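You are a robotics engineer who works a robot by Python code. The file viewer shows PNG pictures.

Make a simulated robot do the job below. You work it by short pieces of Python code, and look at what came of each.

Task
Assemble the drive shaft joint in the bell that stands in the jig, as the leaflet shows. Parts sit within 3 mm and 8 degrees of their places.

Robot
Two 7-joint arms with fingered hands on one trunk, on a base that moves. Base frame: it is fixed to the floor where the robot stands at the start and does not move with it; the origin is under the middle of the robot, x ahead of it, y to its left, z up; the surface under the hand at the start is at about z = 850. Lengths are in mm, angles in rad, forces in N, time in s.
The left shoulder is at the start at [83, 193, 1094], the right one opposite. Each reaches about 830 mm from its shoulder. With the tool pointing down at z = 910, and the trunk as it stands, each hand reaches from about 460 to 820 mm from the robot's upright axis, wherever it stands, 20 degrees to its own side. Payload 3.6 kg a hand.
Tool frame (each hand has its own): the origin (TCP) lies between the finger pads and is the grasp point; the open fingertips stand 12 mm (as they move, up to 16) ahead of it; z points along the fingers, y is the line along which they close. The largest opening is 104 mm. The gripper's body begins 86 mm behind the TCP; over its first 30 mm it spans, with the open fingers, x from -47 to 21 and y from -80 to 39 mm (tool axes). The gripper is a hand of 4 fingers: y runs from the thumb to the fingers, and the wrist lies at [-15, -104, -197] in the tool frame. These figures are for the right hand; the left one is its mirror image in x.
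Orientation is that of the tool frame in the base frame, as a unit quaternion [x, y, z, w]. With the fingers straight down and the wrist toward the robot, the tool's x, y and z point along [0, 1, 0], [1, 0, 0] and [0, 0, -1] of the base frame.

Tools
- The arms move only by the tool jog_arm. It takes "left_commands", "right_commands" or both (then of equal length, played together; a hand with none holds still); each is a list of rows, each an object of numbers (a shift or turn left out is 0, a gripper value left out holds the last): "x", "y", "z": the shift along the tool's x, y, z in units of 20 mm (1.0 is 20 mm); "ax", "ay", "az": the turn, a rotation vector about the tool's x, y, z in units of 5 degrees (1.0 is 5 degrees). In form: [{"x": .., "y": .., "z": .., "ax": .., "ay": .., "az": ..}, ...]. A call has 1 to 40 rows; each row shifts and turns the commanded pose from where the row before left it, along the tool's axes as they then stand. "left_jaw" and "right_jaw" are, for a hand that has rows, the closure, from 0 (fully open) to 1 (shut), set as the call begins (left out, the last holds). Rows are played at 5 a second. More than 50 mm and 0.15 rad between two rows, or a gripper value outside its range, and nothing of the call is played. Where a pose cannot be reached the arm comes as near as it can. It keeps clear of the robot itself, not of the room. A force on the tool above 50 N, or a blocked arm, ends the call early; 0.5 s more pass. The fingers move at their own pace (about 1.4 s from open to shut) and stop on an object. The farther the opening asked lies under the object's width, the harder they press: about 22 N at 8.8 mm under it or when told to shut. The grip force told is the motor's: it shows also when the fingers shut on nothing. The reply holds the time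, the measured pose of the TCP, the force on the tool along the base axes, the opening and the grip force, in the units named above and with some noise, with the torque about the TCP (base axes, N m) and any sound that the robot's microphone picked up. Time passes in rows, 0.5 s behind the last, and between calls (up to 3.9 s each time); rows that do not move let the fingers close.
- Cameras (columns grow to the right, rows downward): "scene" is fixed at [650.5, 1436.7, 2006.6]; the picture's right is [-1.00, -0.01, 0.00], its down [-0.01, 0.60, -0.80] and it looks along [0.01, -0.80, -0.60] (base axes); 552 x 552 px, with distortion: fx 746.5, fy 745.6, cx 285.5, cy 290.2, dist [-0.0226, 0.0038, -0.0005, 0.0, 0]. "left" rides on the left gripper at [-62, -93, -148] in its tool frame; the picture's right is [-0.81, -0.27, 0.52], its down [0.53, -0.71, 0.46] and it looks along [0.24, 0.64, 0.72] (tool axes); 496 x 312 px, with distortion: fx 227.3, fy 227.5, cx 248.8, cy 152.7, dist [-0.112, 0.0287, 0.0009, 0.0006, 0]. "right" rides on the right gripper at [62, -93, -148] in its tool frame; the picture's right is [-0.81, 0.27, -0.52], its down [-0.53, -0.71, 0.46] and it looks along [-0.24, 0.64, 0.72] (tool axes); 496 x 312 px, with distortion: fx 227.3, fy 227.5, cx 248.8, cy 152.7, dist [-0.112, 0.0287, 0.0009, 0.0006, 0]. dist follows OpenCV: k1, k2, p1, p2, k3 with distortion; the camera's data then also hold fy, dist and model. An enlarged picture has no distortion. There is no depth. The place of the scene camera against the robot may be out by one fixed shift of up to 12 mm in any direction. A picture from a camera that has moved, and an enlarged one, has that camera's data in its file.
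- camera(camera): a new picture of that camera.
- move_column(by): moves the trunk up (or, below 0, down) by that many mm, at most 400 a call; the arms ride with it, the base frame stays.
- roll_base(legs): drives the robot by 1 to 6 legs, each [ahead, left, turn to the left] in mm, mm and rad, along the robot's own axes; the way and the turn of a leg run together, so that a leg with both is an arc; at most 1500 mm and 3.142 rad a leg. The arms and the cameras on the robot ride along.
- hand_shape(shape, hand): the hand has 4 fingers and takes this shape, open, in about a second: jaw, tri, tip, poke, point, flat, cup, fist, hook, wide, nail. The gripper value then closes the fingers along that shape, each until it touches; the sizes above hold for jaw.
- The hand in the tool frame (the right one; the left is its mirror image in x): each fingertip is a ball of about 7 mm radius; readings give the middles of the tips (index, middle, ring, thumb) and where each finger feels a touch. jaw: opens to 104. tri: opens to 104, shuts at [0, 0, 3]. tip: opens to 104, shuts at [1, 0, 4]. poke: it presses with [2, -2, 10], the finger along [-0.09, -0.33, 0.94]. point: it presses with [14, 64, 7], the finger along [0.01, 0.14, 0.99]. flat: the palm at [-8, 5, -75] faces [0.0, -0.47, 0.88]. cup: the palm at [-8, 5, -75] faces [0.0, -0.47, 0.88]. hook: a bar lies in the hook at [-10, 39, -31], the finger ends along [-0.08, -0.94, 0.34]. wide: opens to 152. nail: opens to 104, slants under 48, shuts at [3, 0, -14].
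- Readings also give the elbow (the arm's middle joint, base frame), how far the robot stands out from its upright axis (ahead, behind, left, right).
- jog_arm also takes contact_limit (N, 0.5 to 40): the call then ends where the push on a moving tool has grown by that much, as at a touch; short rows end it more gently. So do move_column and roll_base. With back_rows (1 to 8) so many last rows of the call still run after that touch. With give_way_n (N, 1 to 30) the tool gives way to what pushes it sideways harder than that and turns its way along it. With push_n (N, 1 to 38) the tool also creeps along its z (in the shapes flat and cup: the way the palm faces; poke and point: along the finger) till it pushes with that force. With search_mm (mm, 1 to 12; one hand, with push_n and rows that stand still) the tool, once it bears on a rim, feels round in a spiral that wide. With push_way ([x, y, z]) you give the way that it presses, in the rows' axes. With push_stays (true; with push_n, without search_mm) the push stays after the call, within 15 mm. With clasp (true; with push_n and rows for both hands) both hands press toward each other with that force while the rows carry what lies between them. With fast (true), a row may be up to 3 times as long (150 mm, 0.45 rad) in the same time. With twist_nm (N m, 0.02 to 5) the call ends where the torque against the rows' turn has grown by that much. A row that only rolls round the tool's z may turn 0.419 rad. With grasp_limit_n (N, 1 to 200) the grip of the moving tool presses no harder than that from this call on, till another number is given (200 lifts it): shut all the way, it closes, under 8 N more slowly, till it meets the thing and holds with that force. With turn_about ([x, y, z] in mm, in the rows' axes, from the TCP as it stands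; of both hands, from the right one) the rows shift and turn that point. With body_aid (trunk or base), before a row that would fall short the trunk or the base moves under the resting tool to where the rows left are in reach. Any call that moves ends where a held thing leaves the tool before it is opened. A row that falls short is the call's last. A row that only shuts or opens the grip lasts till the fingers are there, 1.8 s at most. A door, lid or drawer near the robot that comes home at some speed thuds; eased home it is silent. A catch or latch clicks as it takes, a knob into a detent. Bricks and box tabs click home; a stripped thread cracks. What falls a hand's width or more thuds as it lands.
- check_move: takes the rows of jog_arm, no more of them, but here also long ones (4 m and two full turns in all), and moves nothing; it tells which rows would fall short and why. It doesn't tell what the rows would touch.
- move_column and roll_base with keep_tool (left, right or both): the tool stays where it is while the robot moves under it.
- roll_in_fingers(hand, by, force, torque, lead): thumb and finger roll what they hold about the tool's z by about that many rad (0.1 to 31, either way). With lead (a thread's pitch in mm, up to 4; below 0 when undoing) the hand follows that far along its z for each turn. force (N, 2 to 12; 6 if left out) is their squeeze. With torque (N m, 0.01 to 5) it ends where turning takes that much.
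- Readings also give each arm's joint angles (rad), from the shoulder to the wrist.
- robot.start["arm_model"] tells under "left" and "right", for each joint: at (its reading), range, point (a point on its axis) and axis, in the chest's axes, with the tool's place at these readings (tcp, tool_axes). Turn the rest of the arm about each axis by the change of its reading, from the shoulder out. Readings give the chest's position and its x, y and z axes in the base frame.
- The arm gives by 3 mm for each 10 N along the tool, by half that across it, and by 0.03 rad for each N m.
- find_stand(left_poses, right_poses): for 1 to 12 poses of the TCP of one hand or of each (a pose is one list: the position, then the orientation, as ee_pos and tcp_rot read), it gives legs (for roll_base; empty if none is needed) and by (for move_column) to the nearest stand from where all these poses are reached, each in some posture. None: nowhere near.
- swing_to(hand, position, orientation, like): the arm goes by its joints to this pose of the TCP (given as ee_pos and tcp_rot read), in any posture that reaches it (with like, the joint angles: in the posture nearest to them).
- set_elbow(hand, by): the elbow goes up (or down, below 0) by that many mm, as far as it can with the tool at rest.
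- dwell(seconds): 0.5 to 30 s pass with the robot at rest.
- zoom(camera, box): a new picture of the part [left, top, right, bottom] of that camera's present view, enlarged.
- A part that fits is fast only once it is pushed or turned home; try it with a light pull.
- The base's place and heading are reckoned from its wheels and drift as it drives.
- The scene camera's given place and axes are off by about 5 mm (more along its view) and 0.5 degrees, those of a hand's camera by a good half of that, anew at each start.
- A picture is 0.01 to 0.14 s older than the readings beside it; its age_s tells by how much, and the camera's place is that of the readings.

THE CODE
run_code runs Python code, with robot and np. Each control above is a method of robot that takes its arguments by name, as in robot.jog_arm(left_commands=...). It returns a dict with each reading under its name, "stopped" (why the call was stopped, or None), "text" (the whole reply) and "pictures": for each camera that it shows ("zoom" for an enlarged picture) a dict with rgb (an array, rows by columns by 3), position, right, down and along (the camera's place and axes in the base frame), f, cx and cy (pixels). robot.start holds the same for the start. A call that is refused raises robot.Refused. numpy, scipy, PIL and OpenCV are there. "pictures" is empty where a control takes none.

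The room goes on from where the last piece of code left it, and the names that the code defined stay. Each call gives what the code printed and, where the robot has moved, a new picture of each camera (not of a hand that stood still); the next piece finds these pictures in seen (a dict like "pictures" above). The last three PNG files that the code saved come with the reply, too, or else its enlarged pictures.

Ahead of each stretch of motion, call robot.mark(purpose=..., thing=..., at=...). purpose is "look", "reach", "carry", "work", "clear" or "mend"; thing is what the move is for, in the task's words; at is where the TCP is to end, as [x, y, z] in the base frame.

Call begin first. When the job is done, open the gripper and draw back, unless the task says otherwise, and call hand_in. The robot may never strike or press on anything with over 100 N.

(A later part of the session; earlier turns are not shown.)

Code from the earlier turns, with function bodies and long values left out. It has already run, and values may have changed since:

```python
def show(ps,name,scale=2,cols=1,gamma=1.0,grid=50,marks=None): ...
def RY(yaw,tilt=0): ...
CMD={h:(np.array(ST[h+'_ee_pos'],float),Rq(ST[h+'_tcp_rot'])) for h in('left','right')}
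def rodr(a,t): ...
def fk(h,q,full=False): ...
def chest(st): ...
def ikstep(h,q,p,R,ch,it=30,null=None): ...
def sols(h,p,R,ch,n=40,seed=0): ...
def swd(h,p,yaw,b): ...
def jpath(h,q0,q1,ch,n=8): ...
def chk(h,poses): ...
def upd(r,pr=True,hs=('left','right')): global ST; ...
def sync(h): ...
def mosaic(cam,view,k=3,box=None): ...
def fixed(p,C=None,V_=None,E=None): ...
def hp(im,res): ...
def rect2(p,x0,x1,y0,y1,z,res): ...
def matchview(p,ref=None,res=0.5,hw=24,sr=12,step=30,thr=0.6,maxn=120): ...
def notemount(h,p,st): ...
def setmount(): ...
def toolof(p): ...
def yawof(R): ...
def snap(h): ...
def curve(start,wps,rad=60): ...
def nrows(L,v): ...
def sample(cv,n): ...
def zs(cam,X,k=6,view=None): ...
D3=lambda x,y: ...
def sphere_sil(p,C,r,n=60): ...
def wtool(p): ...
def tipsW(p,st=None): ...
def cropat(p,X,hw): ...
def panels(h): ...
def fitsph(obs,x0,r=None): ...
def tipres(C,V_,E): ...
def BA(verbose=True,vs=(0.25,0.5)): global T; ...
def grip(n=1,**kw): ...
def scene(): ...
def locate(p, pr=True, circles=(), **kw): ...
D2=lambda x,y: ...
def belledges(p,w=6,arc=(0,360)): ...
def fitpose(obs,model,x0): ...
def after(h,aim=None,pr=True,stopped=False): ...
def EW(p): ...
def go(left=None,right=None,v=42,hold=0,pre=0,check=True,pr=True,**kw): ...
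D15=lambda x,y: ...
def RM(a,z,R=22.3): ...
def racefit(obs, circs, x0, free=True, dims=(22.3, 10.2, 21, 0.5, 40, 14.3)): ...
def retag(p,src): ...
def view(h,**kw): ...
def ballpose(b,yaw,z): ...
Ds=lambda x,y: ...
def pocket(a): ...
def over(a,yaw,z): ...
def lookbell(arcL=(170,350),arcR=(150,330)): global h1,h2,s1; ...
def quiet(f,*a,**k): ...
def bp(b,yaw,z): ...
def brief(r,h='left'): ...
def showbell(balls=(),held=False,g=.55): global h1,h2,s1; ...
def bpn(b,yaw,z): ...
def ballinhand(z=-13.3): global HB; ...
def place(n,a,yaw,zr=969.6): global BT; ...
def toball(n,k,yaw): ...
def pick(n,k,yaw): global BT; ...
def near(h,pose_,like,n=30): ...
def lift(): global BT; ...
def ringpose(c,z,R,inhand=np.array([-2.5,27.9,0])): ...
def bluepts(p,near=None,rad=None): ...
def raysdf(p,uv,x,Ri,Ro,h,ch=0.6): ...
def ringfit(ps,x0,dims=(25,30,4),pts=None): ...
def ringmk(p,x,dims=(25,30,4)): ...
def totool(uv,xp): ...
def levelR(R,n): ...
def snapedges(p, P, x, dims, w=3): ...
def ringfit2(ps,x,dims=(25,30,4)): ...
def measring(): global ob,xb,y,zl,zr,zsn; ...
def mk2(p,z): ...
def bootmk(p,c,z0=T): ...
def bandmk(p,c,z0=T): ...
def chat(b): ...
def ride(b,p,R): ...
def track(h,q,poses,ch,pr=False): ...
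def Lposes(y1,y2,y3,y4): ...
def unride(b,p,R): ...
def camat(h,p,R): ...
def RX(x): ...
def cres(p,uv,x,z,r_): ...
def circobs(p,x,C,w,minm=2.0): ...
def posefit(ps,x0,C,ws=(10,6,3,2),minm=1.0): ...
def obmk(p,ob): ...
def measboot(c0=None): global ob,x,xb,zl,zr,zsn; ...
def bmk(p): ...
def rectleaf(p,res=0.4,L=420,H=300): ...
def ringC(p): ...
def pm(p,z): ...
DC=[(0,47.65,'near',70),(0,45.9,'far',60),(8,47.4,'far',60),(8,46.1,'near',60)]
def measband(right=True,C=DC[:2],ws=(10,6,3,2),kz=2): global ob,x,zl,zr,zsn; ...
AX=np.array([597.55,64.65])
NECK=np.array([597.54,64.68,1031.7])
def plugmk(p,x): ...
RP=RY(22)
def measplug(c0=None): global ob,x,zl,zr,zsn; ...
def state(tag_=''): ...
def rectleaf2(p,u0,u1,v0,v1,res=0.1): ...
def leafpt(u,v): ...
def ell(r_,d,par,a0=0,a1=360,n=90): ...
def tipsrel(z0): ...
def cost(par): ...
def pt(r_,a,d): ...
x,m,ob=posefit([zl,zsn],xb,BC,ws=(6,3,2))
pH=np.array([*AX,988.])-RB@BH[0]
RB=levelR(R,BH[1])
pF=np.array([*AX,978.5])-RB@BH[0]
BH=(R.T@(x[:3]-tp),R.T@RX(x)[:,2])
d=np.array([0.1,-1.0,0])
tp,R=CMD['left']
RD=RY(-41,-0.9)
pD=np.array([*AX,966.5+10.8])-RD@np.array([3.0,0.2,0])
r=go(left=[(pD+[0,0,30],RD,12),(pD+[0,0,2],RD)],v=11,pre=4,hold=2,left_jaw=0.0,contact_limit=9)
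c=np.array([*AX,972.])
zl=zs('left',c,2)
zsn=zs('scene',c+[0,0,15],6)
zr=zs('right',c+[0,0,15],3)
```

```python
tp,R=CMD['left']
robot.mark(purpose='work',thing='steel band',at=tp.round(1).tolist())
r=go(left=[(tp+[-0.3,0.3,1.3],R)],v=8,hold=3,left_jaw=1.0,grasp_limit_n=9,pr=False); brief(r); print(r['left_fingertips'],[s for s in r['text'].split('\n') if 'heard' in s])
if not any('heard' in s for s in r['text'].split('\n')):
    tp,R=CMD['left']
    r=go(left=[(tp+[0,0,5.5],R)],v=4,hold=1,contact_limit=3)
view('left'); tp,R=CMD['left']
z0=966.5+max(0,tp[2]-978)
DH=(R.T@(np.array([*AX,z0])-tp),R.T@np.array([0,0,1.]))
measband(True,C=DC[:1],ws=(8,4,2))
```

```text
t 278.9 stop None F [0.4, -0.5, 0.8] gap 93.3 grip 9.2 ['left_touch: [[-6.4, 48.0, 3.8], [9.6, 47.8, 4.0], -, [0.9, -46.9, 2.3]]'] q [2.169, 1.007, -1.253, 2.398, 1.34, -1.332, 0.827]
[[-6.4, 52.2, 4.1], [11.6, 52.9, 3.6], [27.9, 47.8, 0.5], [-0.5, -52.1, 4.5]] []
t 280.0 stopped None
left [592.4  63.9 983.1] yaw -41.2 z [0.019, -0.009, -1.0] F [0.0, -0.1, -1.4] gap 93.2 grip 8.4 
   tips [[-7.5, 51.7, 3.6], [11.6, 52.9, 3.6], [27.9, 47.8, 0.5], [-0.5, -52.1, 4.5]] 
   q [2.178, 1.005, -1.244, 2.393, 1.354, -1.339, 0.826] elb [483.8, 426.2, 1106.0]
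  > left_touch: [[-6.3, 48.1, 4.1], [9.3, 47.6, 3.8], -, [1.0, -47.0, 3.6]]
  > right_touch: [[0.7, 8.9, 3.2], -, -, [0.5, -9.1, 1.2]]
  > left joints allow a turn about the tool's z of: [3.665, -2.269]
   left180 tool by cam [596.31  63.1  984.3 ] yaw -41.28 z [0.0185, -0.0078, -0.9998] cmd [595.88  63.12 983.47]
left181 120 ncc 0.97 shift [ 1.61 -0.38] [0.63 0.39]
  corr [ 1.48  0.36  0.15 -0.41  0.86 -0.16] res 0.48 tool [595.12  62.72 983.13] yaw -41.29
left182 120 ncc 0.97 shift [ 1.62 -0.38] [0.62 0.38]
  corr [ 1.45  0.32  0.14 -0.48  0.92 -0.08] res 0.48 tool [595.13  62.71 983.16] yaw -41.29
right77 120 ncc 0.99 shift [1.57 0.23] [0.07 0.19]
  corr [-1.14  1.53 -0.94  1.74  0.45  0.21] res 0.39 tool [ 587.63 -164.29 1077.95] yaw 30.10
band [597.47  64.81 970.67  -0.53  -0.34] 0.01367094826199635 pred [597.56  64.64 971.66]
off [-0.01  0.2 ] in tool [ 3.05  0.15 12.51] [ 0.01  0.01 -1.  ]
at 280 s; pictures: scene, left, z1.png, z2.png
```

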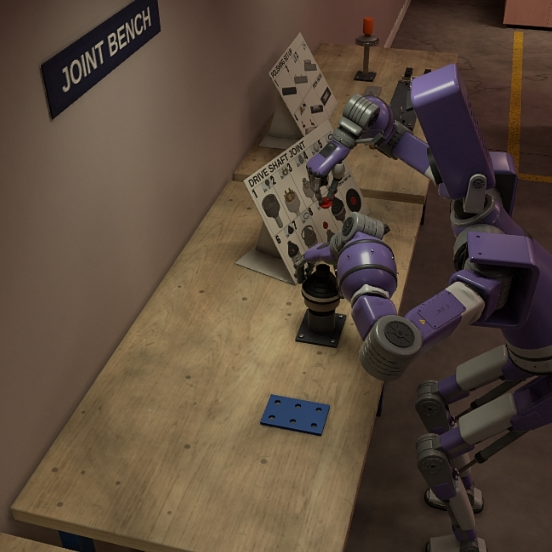

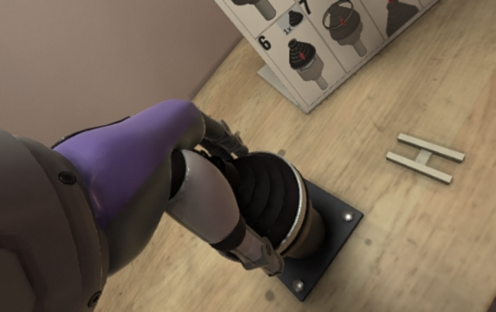

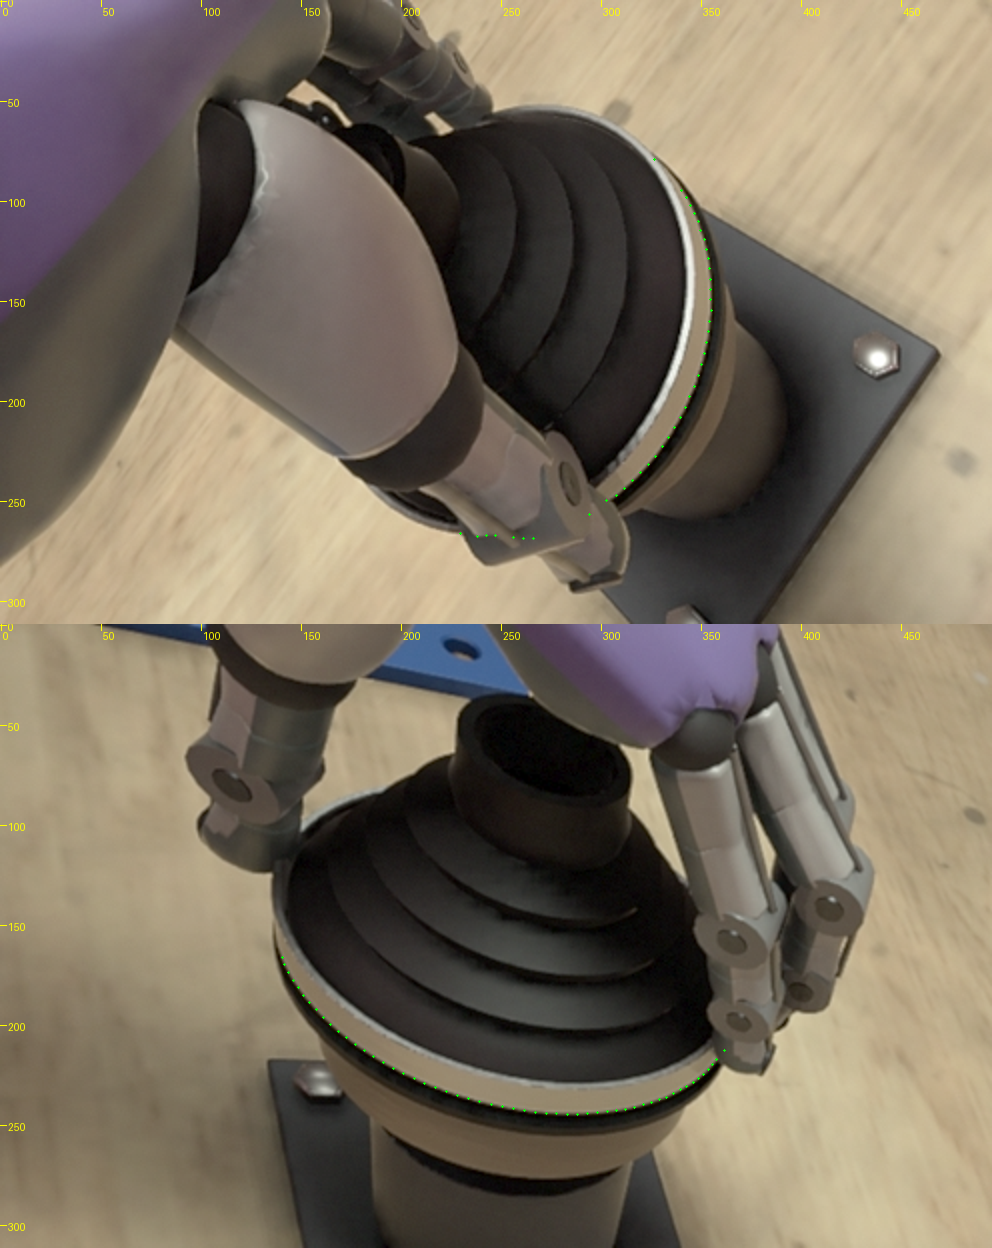

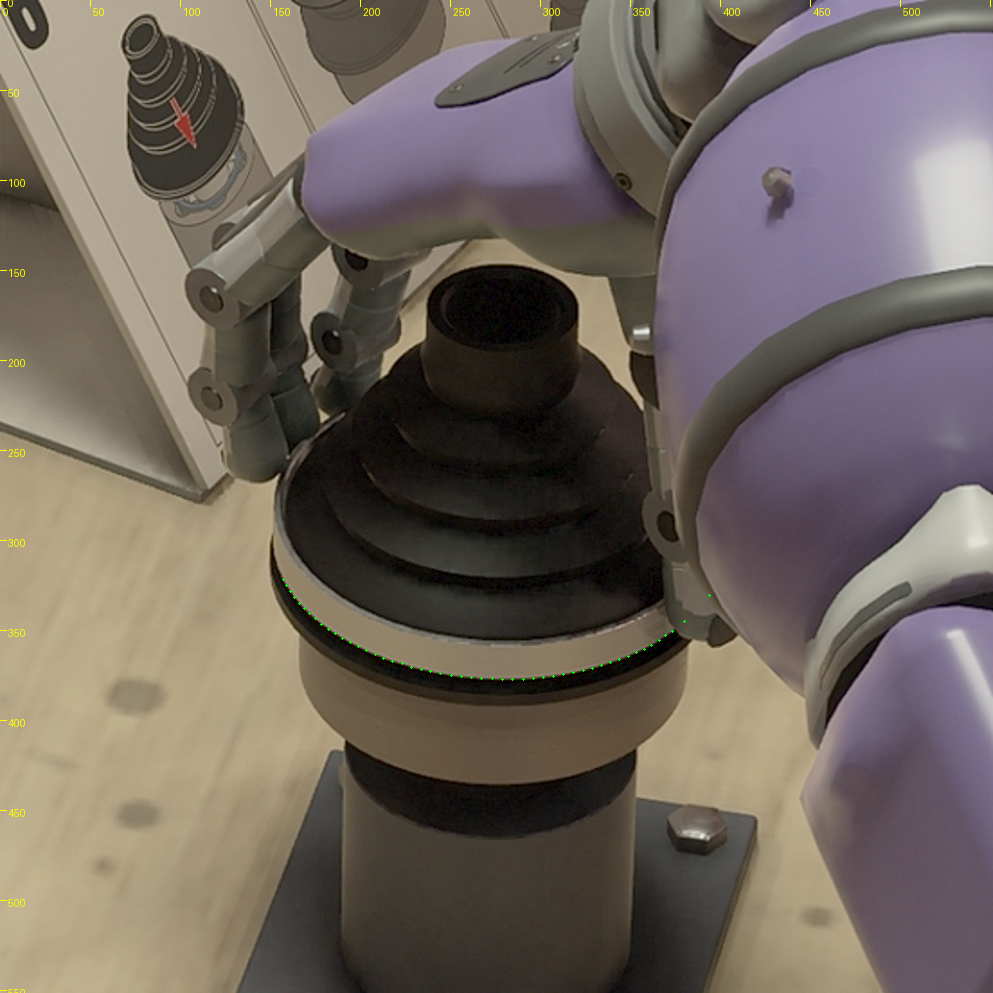

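```python
tp,R=CMD['left']
r=go(left=[(tp-[0,0,9.5],R)],v=3,hold=2,contact_limit=9)
print([s for s in r['text'].split('\n') if 'mean' in s])
view('left'); tp,R=CMD['left']
DH=(R.T@(np.array([*AX,966.5])-tp),R.T@np.array([0,0,1.]))
measband(True,C=DC[:1],ws=(6,4,2))
```

```text
t 281.8 stopped None
left [592.6  63.1 976.5] yaw -41.2 z [0.02, -0.011, -1.0] F [-0.2, -0.9, 3.7] gap 89.4 grip 9.2 
   tips [[-5.8, 52.4, 4.6], [11.6, 52.9, 3.6], [27.9, 47.8, 0.5], [0.1, -52.6, 2.8]] 
   q [2.161, 1.007, -1.253, 2.398, 1.332, -1.328, 0.827] elb [483.6, 425.3, 1100.1]
  > left_touch: [[-5.7, 46.8, 3.4], [11.7, 47.2, 3.4], -, [0.1, -47.6, 2.2]]
  > right_touch: [[1.0, 9.1, 2.8], -, -, [2.0, -8.6, 2.8]]
  > left joints allow a turn about the tool's z of: [3.665, -2.443]
  > heard: snap
   left183 tool by cam [596.06  62.64 977.22] yaw -41.35 z [0.0203, -0.0088, -0.9998] cmd [595.13  62.71 973.66]
['left_mean force: [-0.33, -0.29, 4.29]', 'right_mean force: [-0.55, -0.1, -0.1]']
left184 120 ncc 0.97 shift [0.18 0.55] [0.07 0.28]
  corr [ 0.34 -0.57 -0.04 -0.88  0.01 -1.03] res 0.49 tool [595.81  62.13 977.27] yaw -41.28
left185 120 ncc 0.97 shift [0.18 0.57] [0.07 0.26]
  corr [ 0.34 -0.5  -0.01 -0.67  0.05 -1.12] res 0.53 tool [595.82  62.15 977.22] yaw -41.28
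right78 120 ncc 0.99 shift [1.59 0.29] [0.07 0.19]
  corr [-1.18  1.51 -1.01  1.6   0.6   0.13] res 0.42 tool [ 587.3  -164.28 1078.02] yaw 30.10
band [597.48  64.74 966.64   0.12   0.04] 0.026267754671139815 pred [597.56  64.67 966.45]
off [-0.    0.13] in tool [ 2.98 -0.68 10.59] [ 0.01  0.02 -1.  ]
at 282 s; pictures: scene, left, z1.png, z2.png
```

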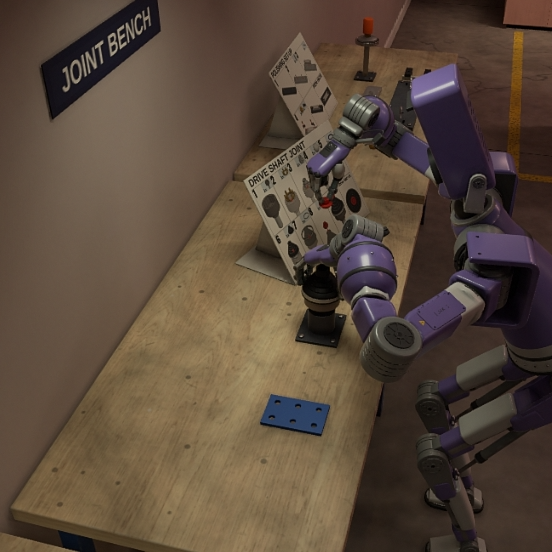

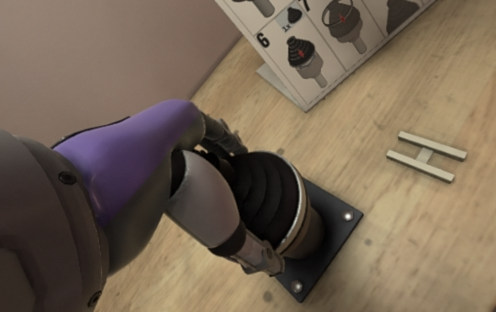

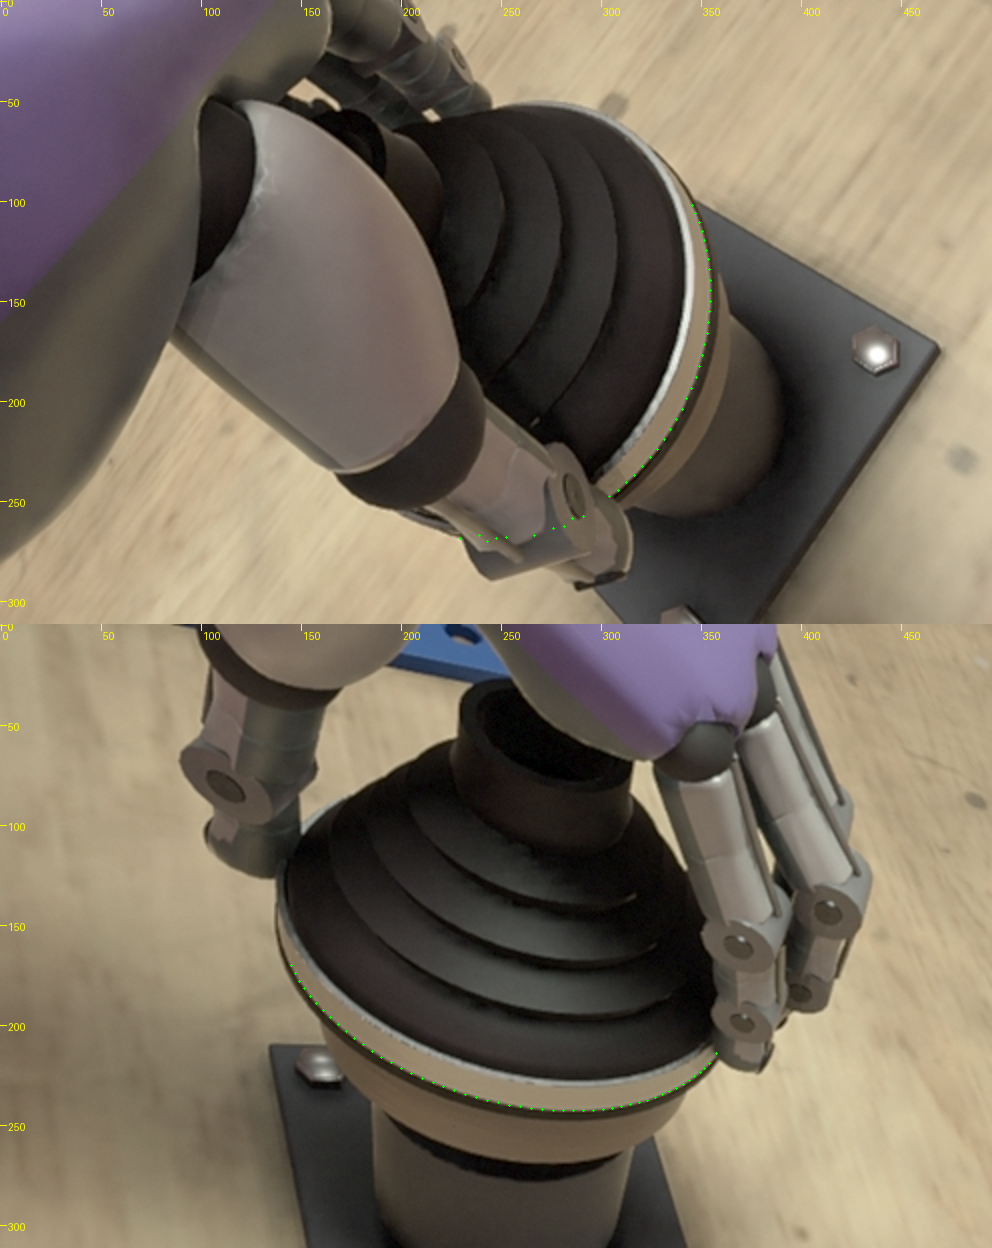

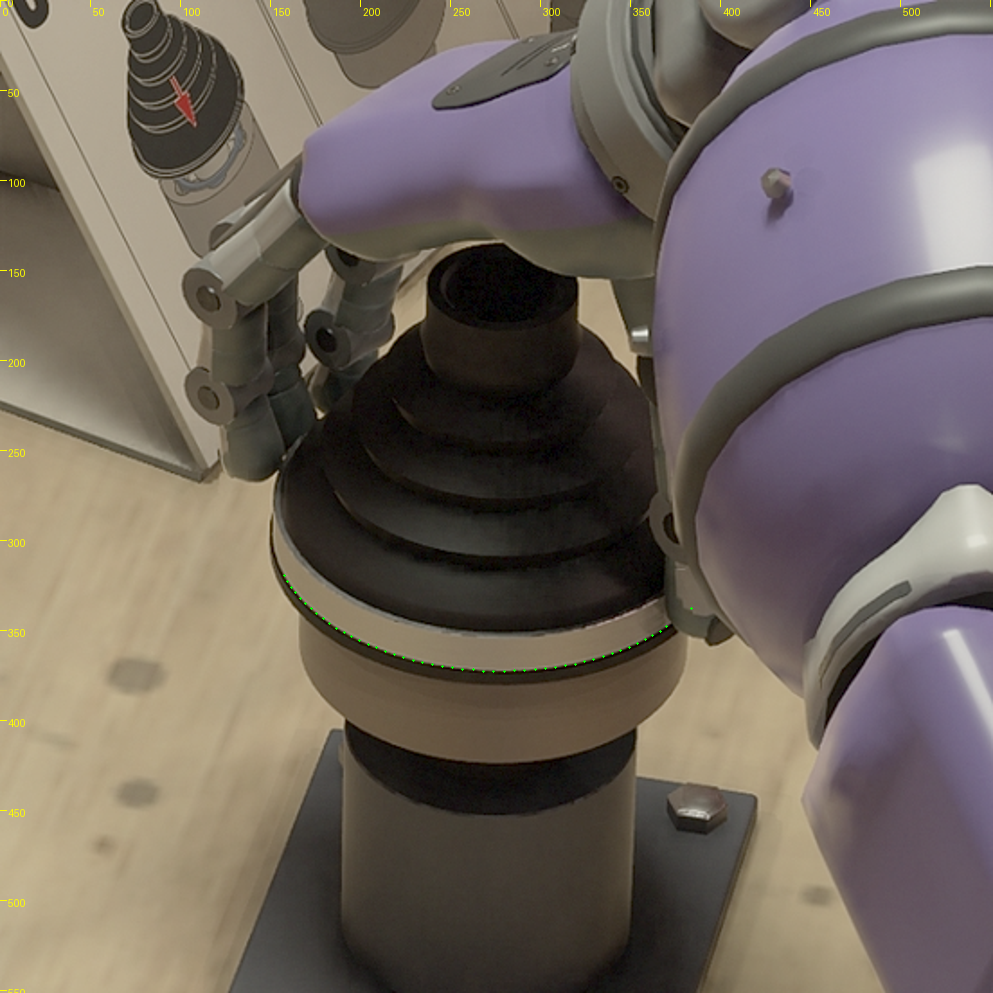

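```python
tp,R=CMD['left']; pL=np.array([545,298,1066.]); RLp=RY(-37)
robot.mark(purpose='clear',thing='steel band',at=pL.tolist())
r=upd(robot.jog_arm(left_commands=[{}],left_jaw=0.0),False); brief(r); print(r['left_fingertips'],[s for s in r['text'].split('\n') if 'heard' in s])
assert r['left_finger_gap']>96 and r['left_grasp_force']<1
r=go(left=[(tp+[0,0,76],R,40),(pL,RLp)],v=42,pr=False); brief(r); print([s for s in r['text'].split('\n') if 'heard' in s])
RP=RY(22); pH=NECK+[0,0,6]-RP@np.array([1.2,0,24.3])
robot.mark(purpose='carry',thing='red plug',at=(pH-[0,0,15]).round(1).tolist())
r=go(right=[(pH+[0,0,20],RP,20),(pH,RP)],v=32,hold=2)
PH=(np.array([1.2,0,24.3]),np.array([0,0,-1.]))
measplug()
```

```text
t 283.4 stop None F [0.2, 0.5, 0.0] gap 95.3 grip 0.0 [] q [2.162, 1.005, -1.251, 2.396, 1.335, -1.33, 0.827]
[[-5.7, 58.9, 1.9], [11.6, 58.9, 3.8], [27.8, 59.2, -0.6], [-0.3, -59.2, 1.4]] []
Traceback (most recent call last):
  File "code154", line 4, in <module>
    assert r['left_finger_gap']>96 and r['left_grasp_force']<1
           ^^^^^^^^^^^^^^^^^^^^^^^^^^^^^^^^^^^^^^^^^^^^^^^^^^^
AssertionError
at 284 s; pictures: scene, left
```

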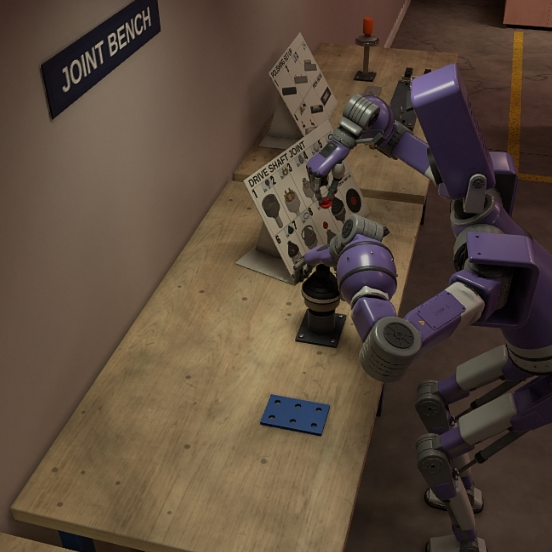

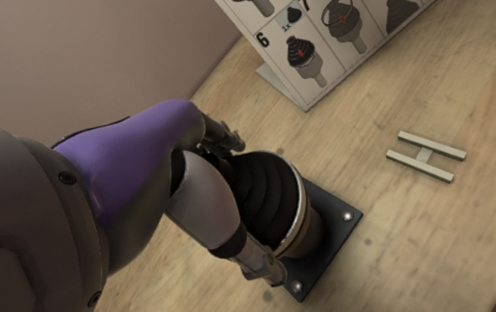

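```python
r=go(left=[(tp+[0,0,76],R,40),(pL,RLp)],v=42,pr=False); brief(r); print([s for s in r['text'].split('\n') if 'heard' in s])
RP=RY(22); pH=NECK+[0,0,6]-RP@np.array([1.2,0,24.3])
robot.mark(purpose='carry',thing='red plug',at=(pH-[0,0,15]).round(1).tolist())
r=go(right=[(pH+[0,0,20],RP,20),(pH,RP)],v=32,hold=2)
PH=(np.array([1.2,0,24.3]),np.array([0,0,-1.]))
measplug()
```

```text
t 288.0 stop None F [-0.6, 0.5, 0.4] gap 96.9 grip 0.0 [] q [2.236, 1.759, -0.972, 2.225, 1.984, -1.463, 0.058]
[]
t 290.8 stopped None
right [ 597.5   64.5 1063.1] yaw 22.2 z [0.0, 0.0, -1.0] F [-0.1, -0.8, -0.5] gap 12.3 grip 9.8 
   tips [[0.7, 10.5, 4.4], [-7.8, -2.0, -58.5], [-25.0, -3.4, -65.2], [1.3, -10.9, 1.7]] 
   q [2.353, 0.227, -1.199, 1.957, -1.838, 1.658, -1.955] elb [513.5, -265.7, 1166.2]
  > right_touch: [[1.6, 9.1, 2.8], -, -, [1.3, -8.9, 1.1]]
  > right joints allow a turn about the tool's z of: [2.094, -0.873]
   right79 tool by cam [ 598.3    63.08 1062.85] yaw 22.26 z [0.0003, -0.0005, -1.0] cmd [ 597.99   63.57 1062.  ]
left187 120 ncc 0.98 shift [1.67 0.58] [0.22 0.22]
  corr [ 1.   -0.65 -0.49 -1.41  1.37 -0.03] res 0.36 tool [ 544.77  299.17 1062.66] yaw -36.98
right80 120 ncc 0.99 shift [1.43 0.58] [0.3  0.18]
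  corr [-0.53  1.14 -0.33 -0.78 -0.49  1.93] res 0.32 tool [ 597.16   62.33 1062.15] yaw 22.17
plug [ 595.87   63.96 1038.59   -1.18    3.56] 0.09779557770365313 pred [ 596.69   63.46 1037.85]
off [-1.67 -0.72  6.89] flange above neck 15.190651939541112 in tool [ 1.97 -0.57 23.56] [-0.    0.06 -1.  ]
at 297 s; pictures: scene, right, left, z1.png, z2.png
```

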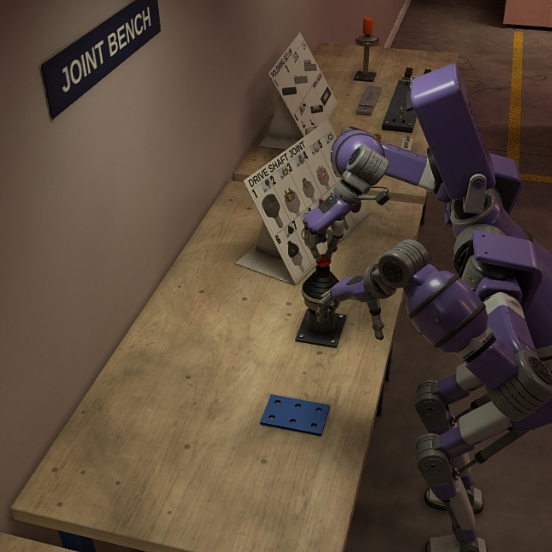

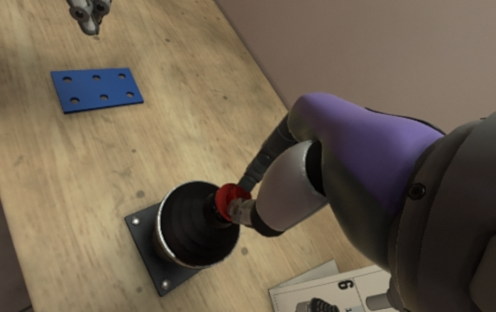

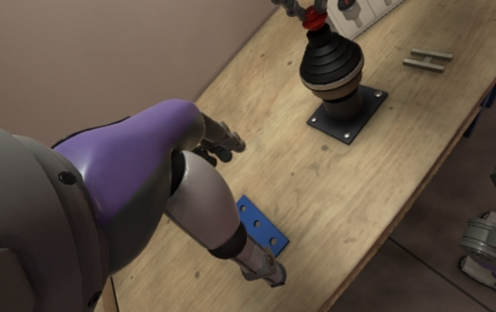

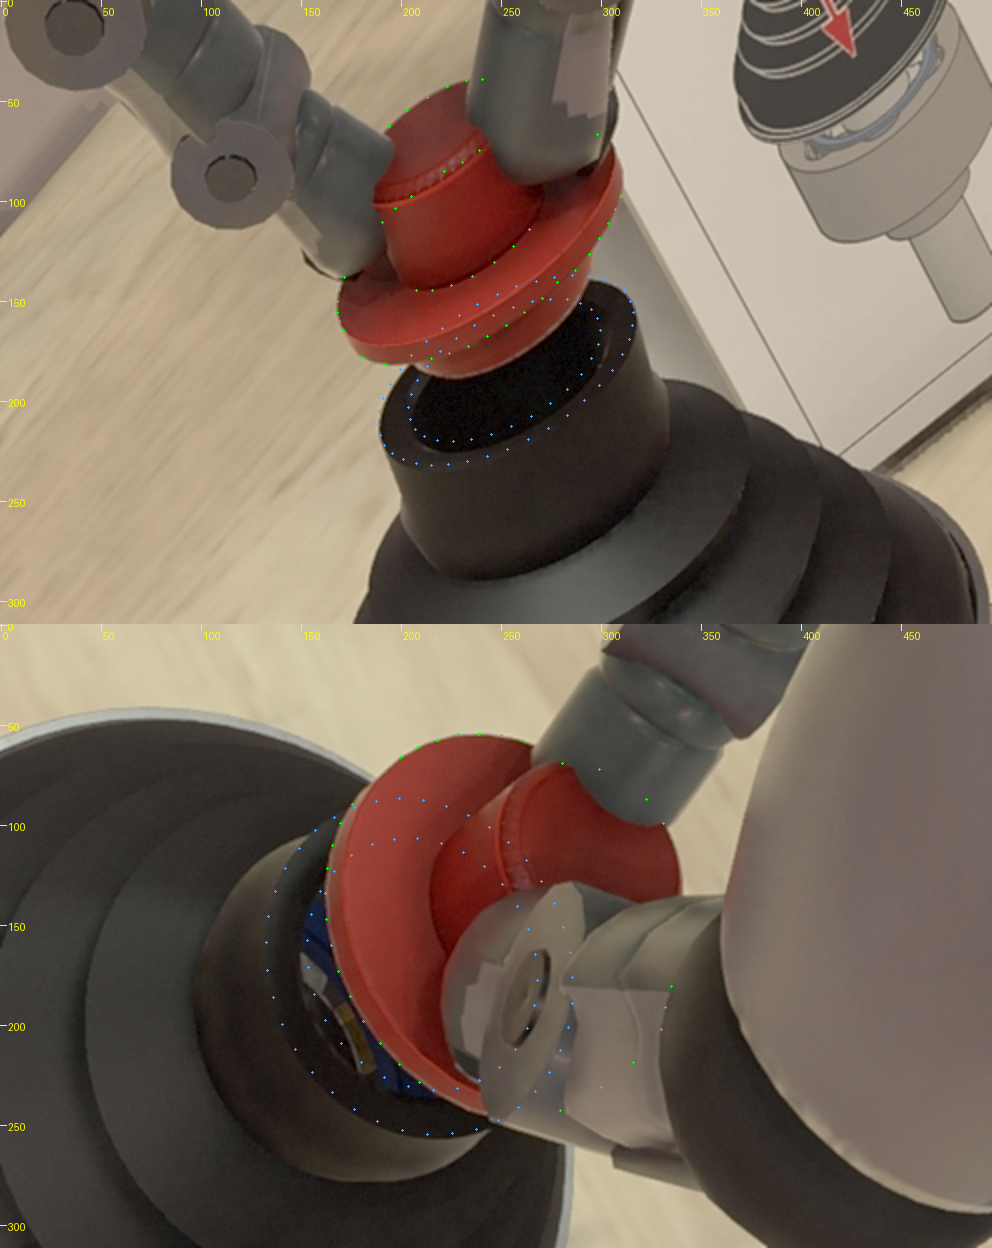

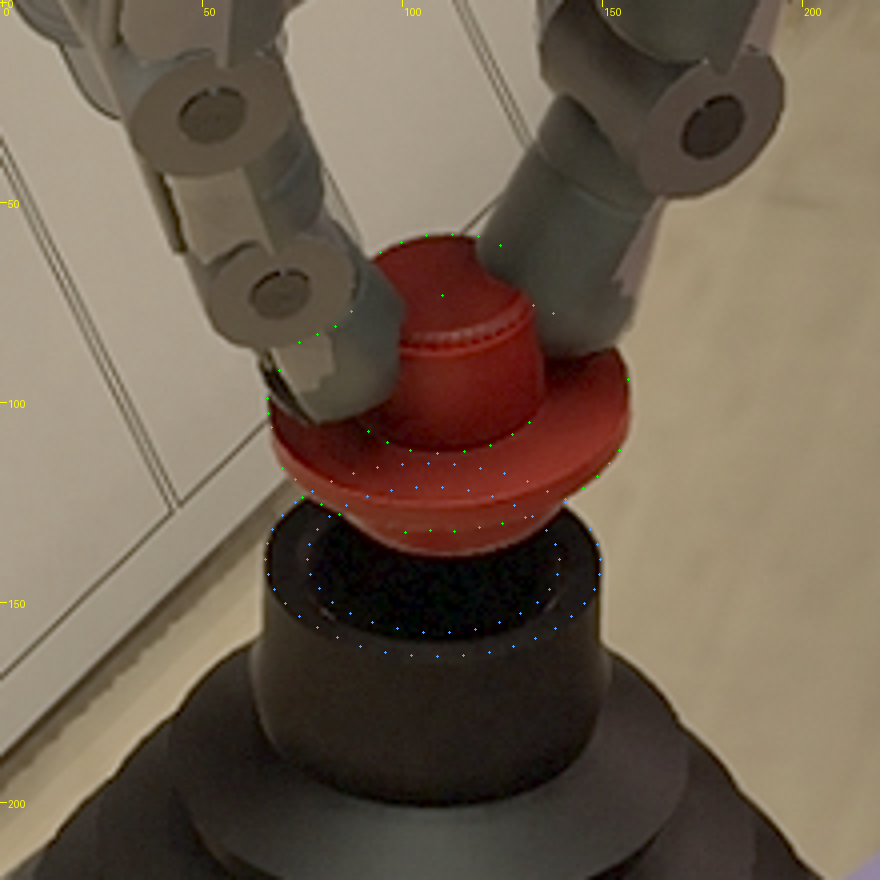

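```python
print(x, CMD['right'], NECK, PH)
measplug(x[:3])
print(x)
```

```text
[ 595.87   63.96 1038.59   -1.18    3.56] (array([ 597.16,   62.33, 1062.15]), array([[-0.38,  0.93, -0.  ],
       [ 0.93,  0.38,  0.  ],
       [ 0.  , -0.  , -1.  ]])) [ 597.54   64.68 1031.7 ] (array([ 1.2,  0. , 24.3]), array([ 0.,  0., -1.]))
left188 120 ncc 0.98 shift [1.78 0.59] [0.24 0.23]
  corr [ 1.17 -0.53 -0.37 -1.18  1.21  0.1 ] res 0.4 tool [ 544.75  299.16 1062.58] yaw -36.98
right81 120 ncc 0.99 shift [1.46 0.6 ] [0.33 0.19]
  corr [-0.47  1.11 -0.31 -0.92 -0.67  1.86] res 0.31 tool [ 597.2    62.32 1062.16] yaw 22.17
plug [ 596.02   63.83 1038.29   -0.92    3.28] 0.13197914298699848 pred [ 595.87   63.96 1038.59]
off [-1.52 -0.85  6.59] flange above neck 14.889466624087163 in tool [ 1.81 -0.5  23.88] [-0.01  0.06 -1.  ]
[ 596.02   63.83 1038.29   -0.92    3.28]
at 305 s; pictures: z1.png, z2.png
```

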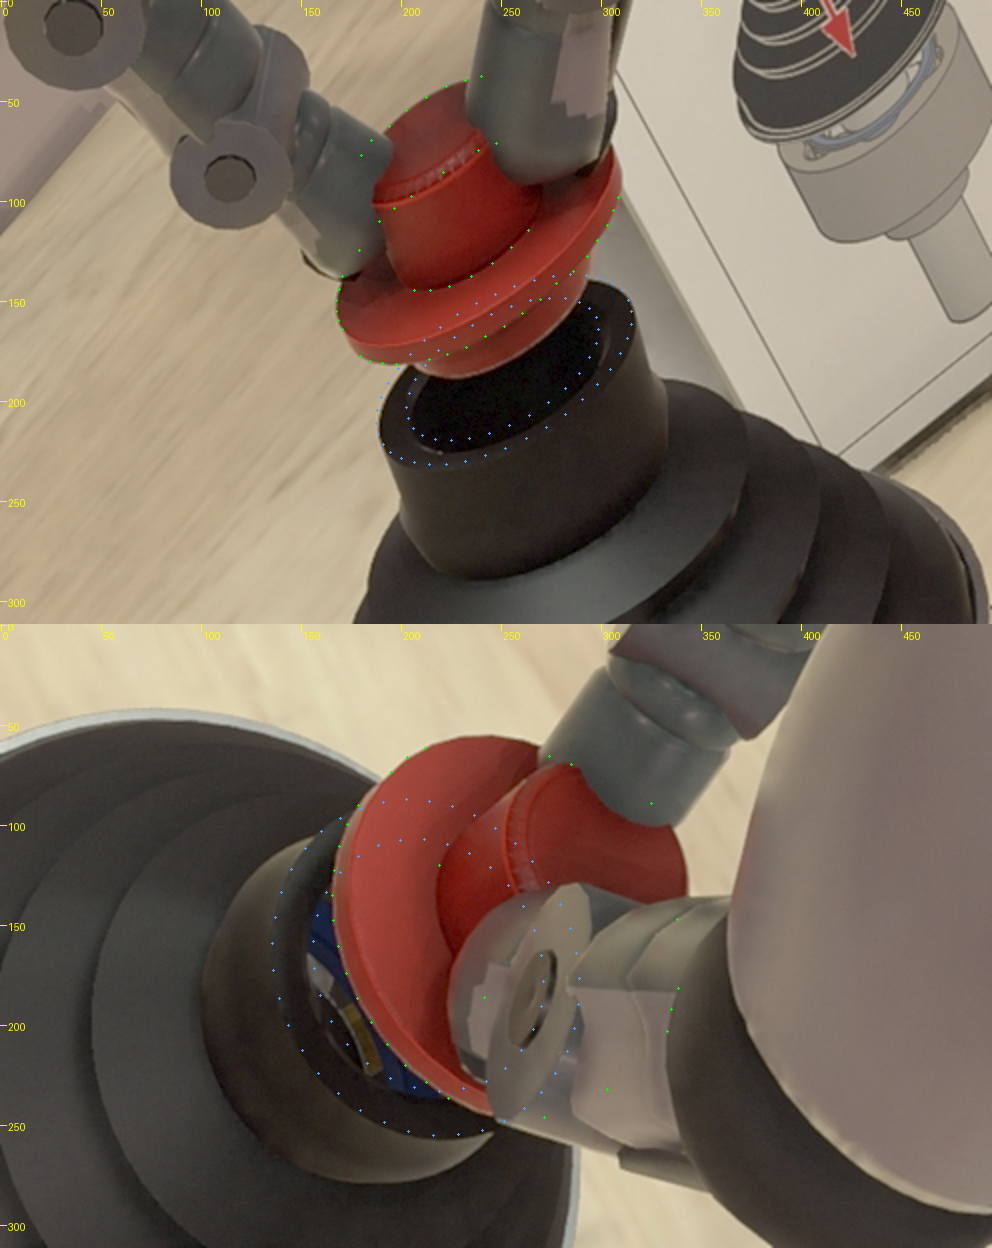

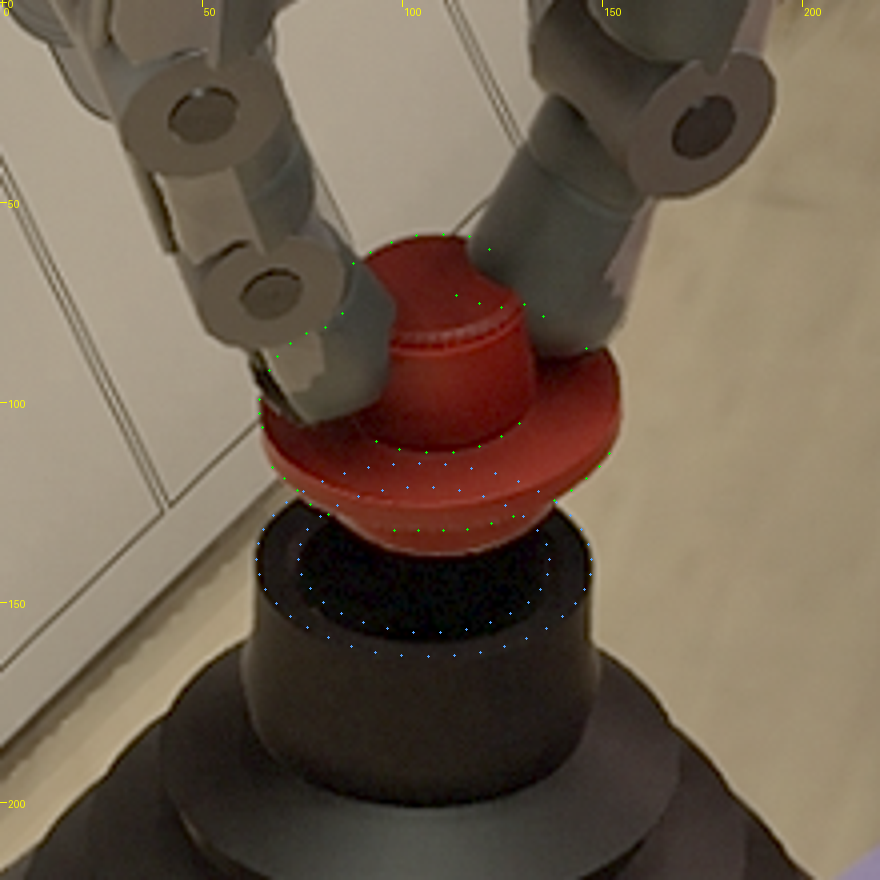

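```python
tp,R=CMD['right']; PH=(R.T@(x[:3]-tp),R.T@RX(x)[:,2])
R2=levelR(R,PH[1]); print(R2@PH[1])
def tpl(z): return np.array([NECK[0],NECK[1],z])-R2@PH[0]
print(tpl(1034.3),tpl(1025))
robot.mark(purpose='carry',thing='red plug',at=[float(v) for v in tpl(1023)])
r=go(right=[(tpl(1034.5),R2,2),(tpl(1024.5),R2)],v=3.5,hold=2,contact_limit=1.5)
measplug()
```

```text
[-0. -0.  1.]
[ 597.35   62.79 1058.18] [ 597.35   62.79 1048.88]
t 307.8 stopped stopped in row 11 (right hand): the force on the tool changed by as much as was asked; the commanded pose now lies on the row's line, as far along as the tool got
right [ 597.3   65.3 1053.5] yaw 22.1 z [0.056, 0.015, -0.998] F [-0.6, 0.3, 0.3] gap 12.1 grip 9.6 
   tips [[0.7, 10.5, 4.4], [-7.8, -2.0, -58.5], [-25.0, -3.4, -65.2], [1.3, -10.9, 1.7]] 
   q [2.337, 0.243, -1.223, 2.021, -1.913, 1.637, -1.915] elb [514.5, -267.4, 1156.7]
  > right_touch: [[0.5, 8.8, 3.6], -, -, [1.4, -8.4, 2.9]]
  > right joints allow a turn about the tool's z of: [2.618, -0.873]
  > stopped in row 11 (right hand): the force on the tool changed by as much as was asked; the commanded pose now lies on the row's line, as far along as the tool got
   right82 tool by cam [ 599.64   63.89 1052.8 ] yaw 22.38 z [0.0542, 0.0121, -0.9985] cmd [ 599.32   64.1  1053.15]
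left189 120 ncc 0.98 shift [1.78 0.58] [0.24 0.22]
  corr [ 1.17 -0.55 -0.37 -1.23  1.2   0.06] res 0.42 tool [ 544.75  299.15 1062.58] yaw -36.98
right83 120 ncc 0.99 shift [ 0.37 -0.42] [0.56 0.44]
  corr [-0.86  1.08 -0.7   0.83  1.21  4.65] res 0.34 tool [ 598.25   63.72 1052.39] yaw 22.19
plug [ 598.29   65.14 1028.4    -0.93    0.29] 0.11710117510243773 pred [ 598.43   65.58 1028.51]
off [ 0.75  0.46 -3.3 ] flange above neck 5.001952754157628 in tool [ 1.46 -0.81 23.97] [ 0.01  0.07 -1.  ]
at 314 s; pictures: scene, right, z1.png, z2.png
```

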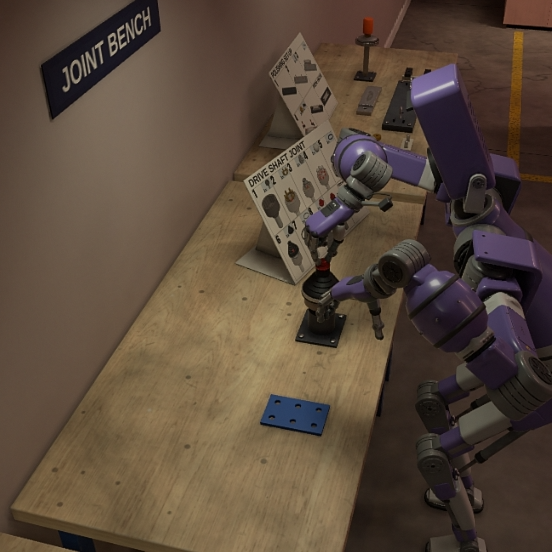

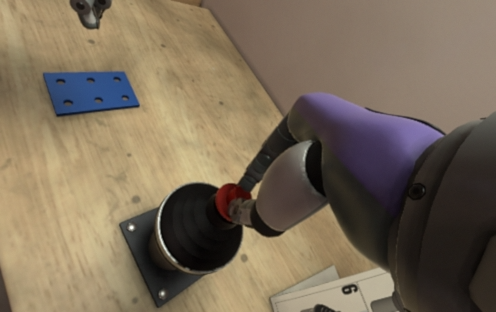

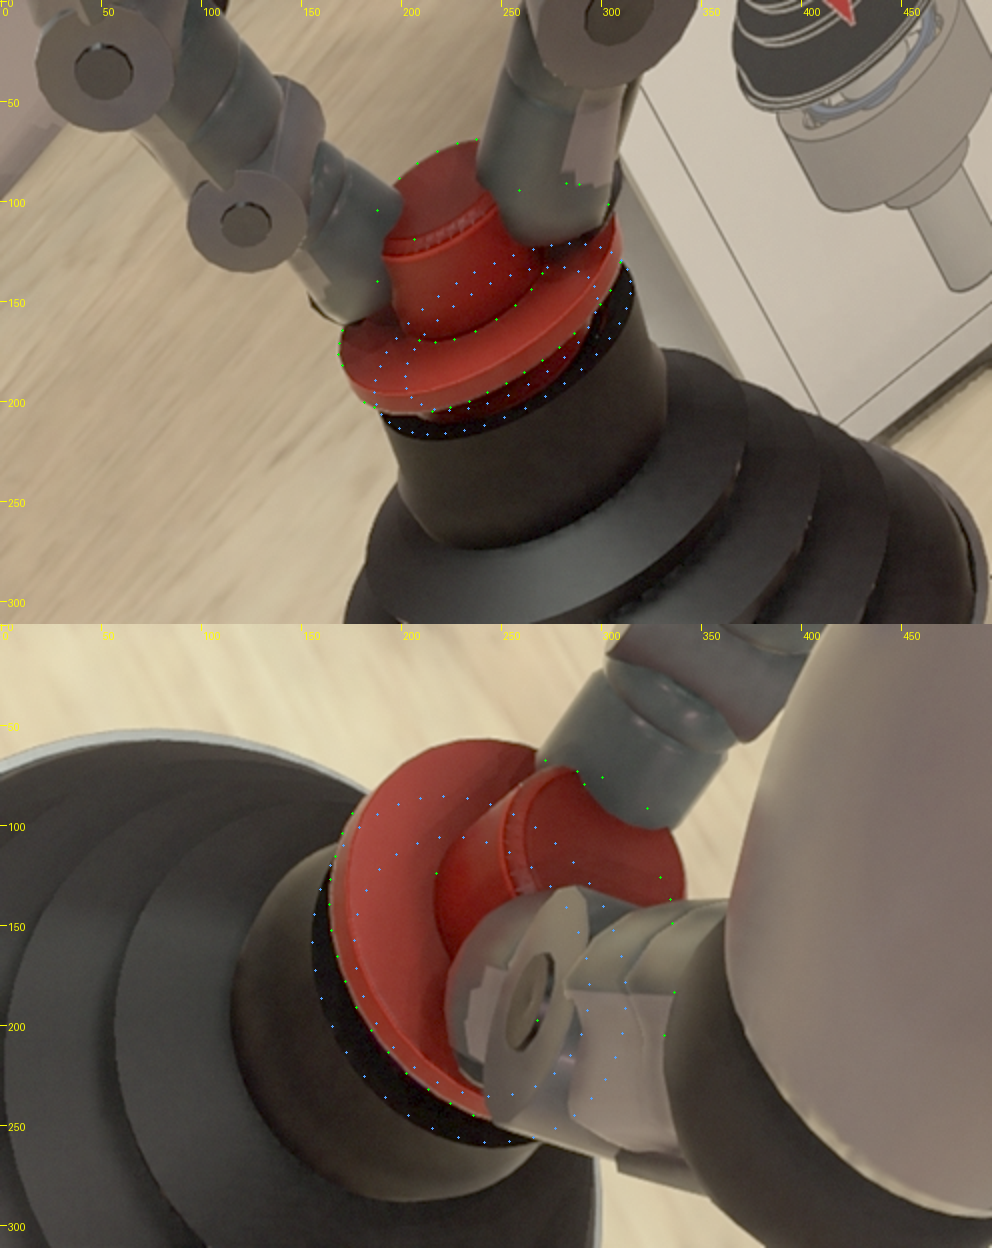

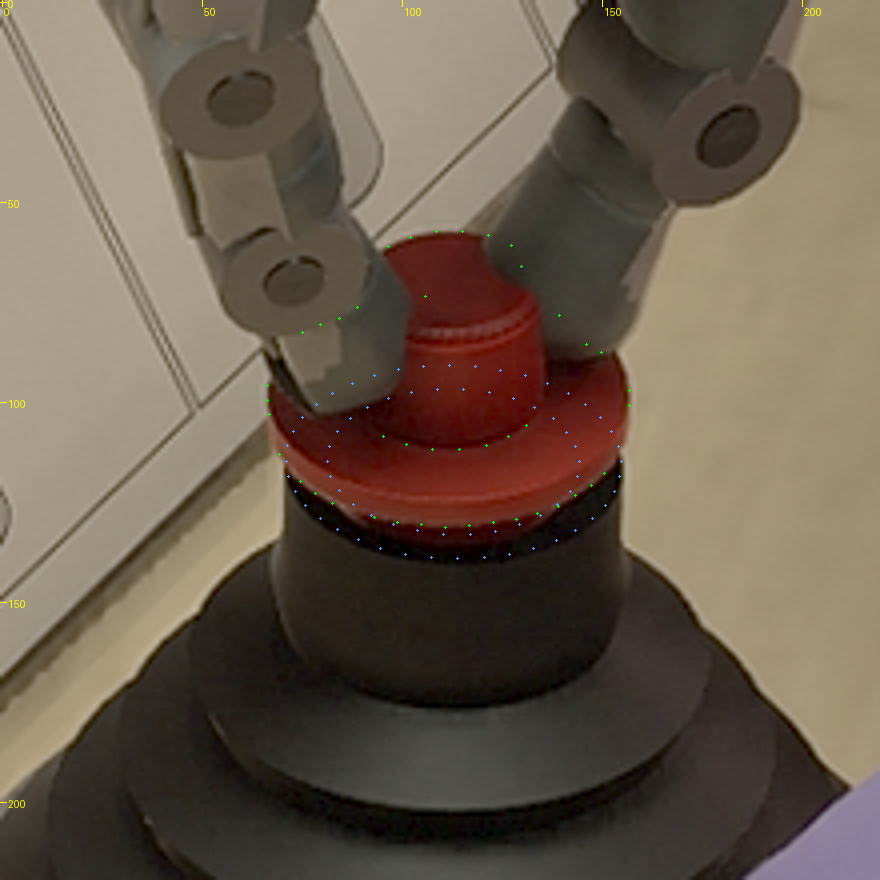

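```python
tp,R=CMD['right']; PH=(R.T@(x[:3]-tp),R.T@RX(x)[:,2])
d=NECK[:2]-x[:2]
p1=tp+[d[0],d[1],-1.2]; p2=tp+[d[0],d[1],-5.6]
r=go(right=[(p1,R,0.6),(p2,R)],v=2.5,hold=2,contact_limit=3)
measplug()
```

```text
t 317.8 stopped None
right [ 597.2   65.  1047.1] yaw 22.1 z [0.056, 0.015, -0.998] F [-0.1, 0.7, 0.4] gap 12.1 grip 9.8 
   tips [[0.7, 10.5, 4.4], [-7.8, -2.0, -58.5], [-25.0, -3.4, -65.2], [1.3, -10.9, 1.7]] 
   q [2.328, 0.246, -1.23, 2.035, -1.922, 1.634, -1.906] elb [513.4, -268.3, 1154.2]
  > right_touch: [[0.8, 8.7, 4.3], -, -, [1.5, -9.3, 1.8]]
  > right joints allow a turn about the tool's z of: [5.411, -0.873]
   right84 tool by cam [ 598.99   63.22 1048.48] yaw 22.31 z [0.0561, 0.0144, -0.9983] cmd [ 597.5    63.26 1046.79]
left190 120 ncc 0.98 shift [1.66 0.61] [0.23 0.21]
  corr [ 1.01 -0.64 -0.45 -1.34  1.38  0.02] res 0.39 tool [ 544.79  299.17 1062.64] yaw -36.98
right85 120 ncc 0.99 shift [2.29 0.62] [0.49 0.32]
  corr [-1.74  1.47 -0.31 -0.92  0.47  2.15] res 0.3 tool [ 597.13   63.11 1047.08] yaw 22.18
plug [ 597.37   64.84 1023.12   -0.3     0.06] 0.13312016967050594 pred [ 597.18   64.52 1023.09]
off [-0.17  0.16 -8.58] flange above neck -0.27511022825478904 in tool [ 1.69 -0.51 23.96] [-0.    0.06 -1.  ]
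at 324 s; pictures: scene, right, z1.png, z2.png
```

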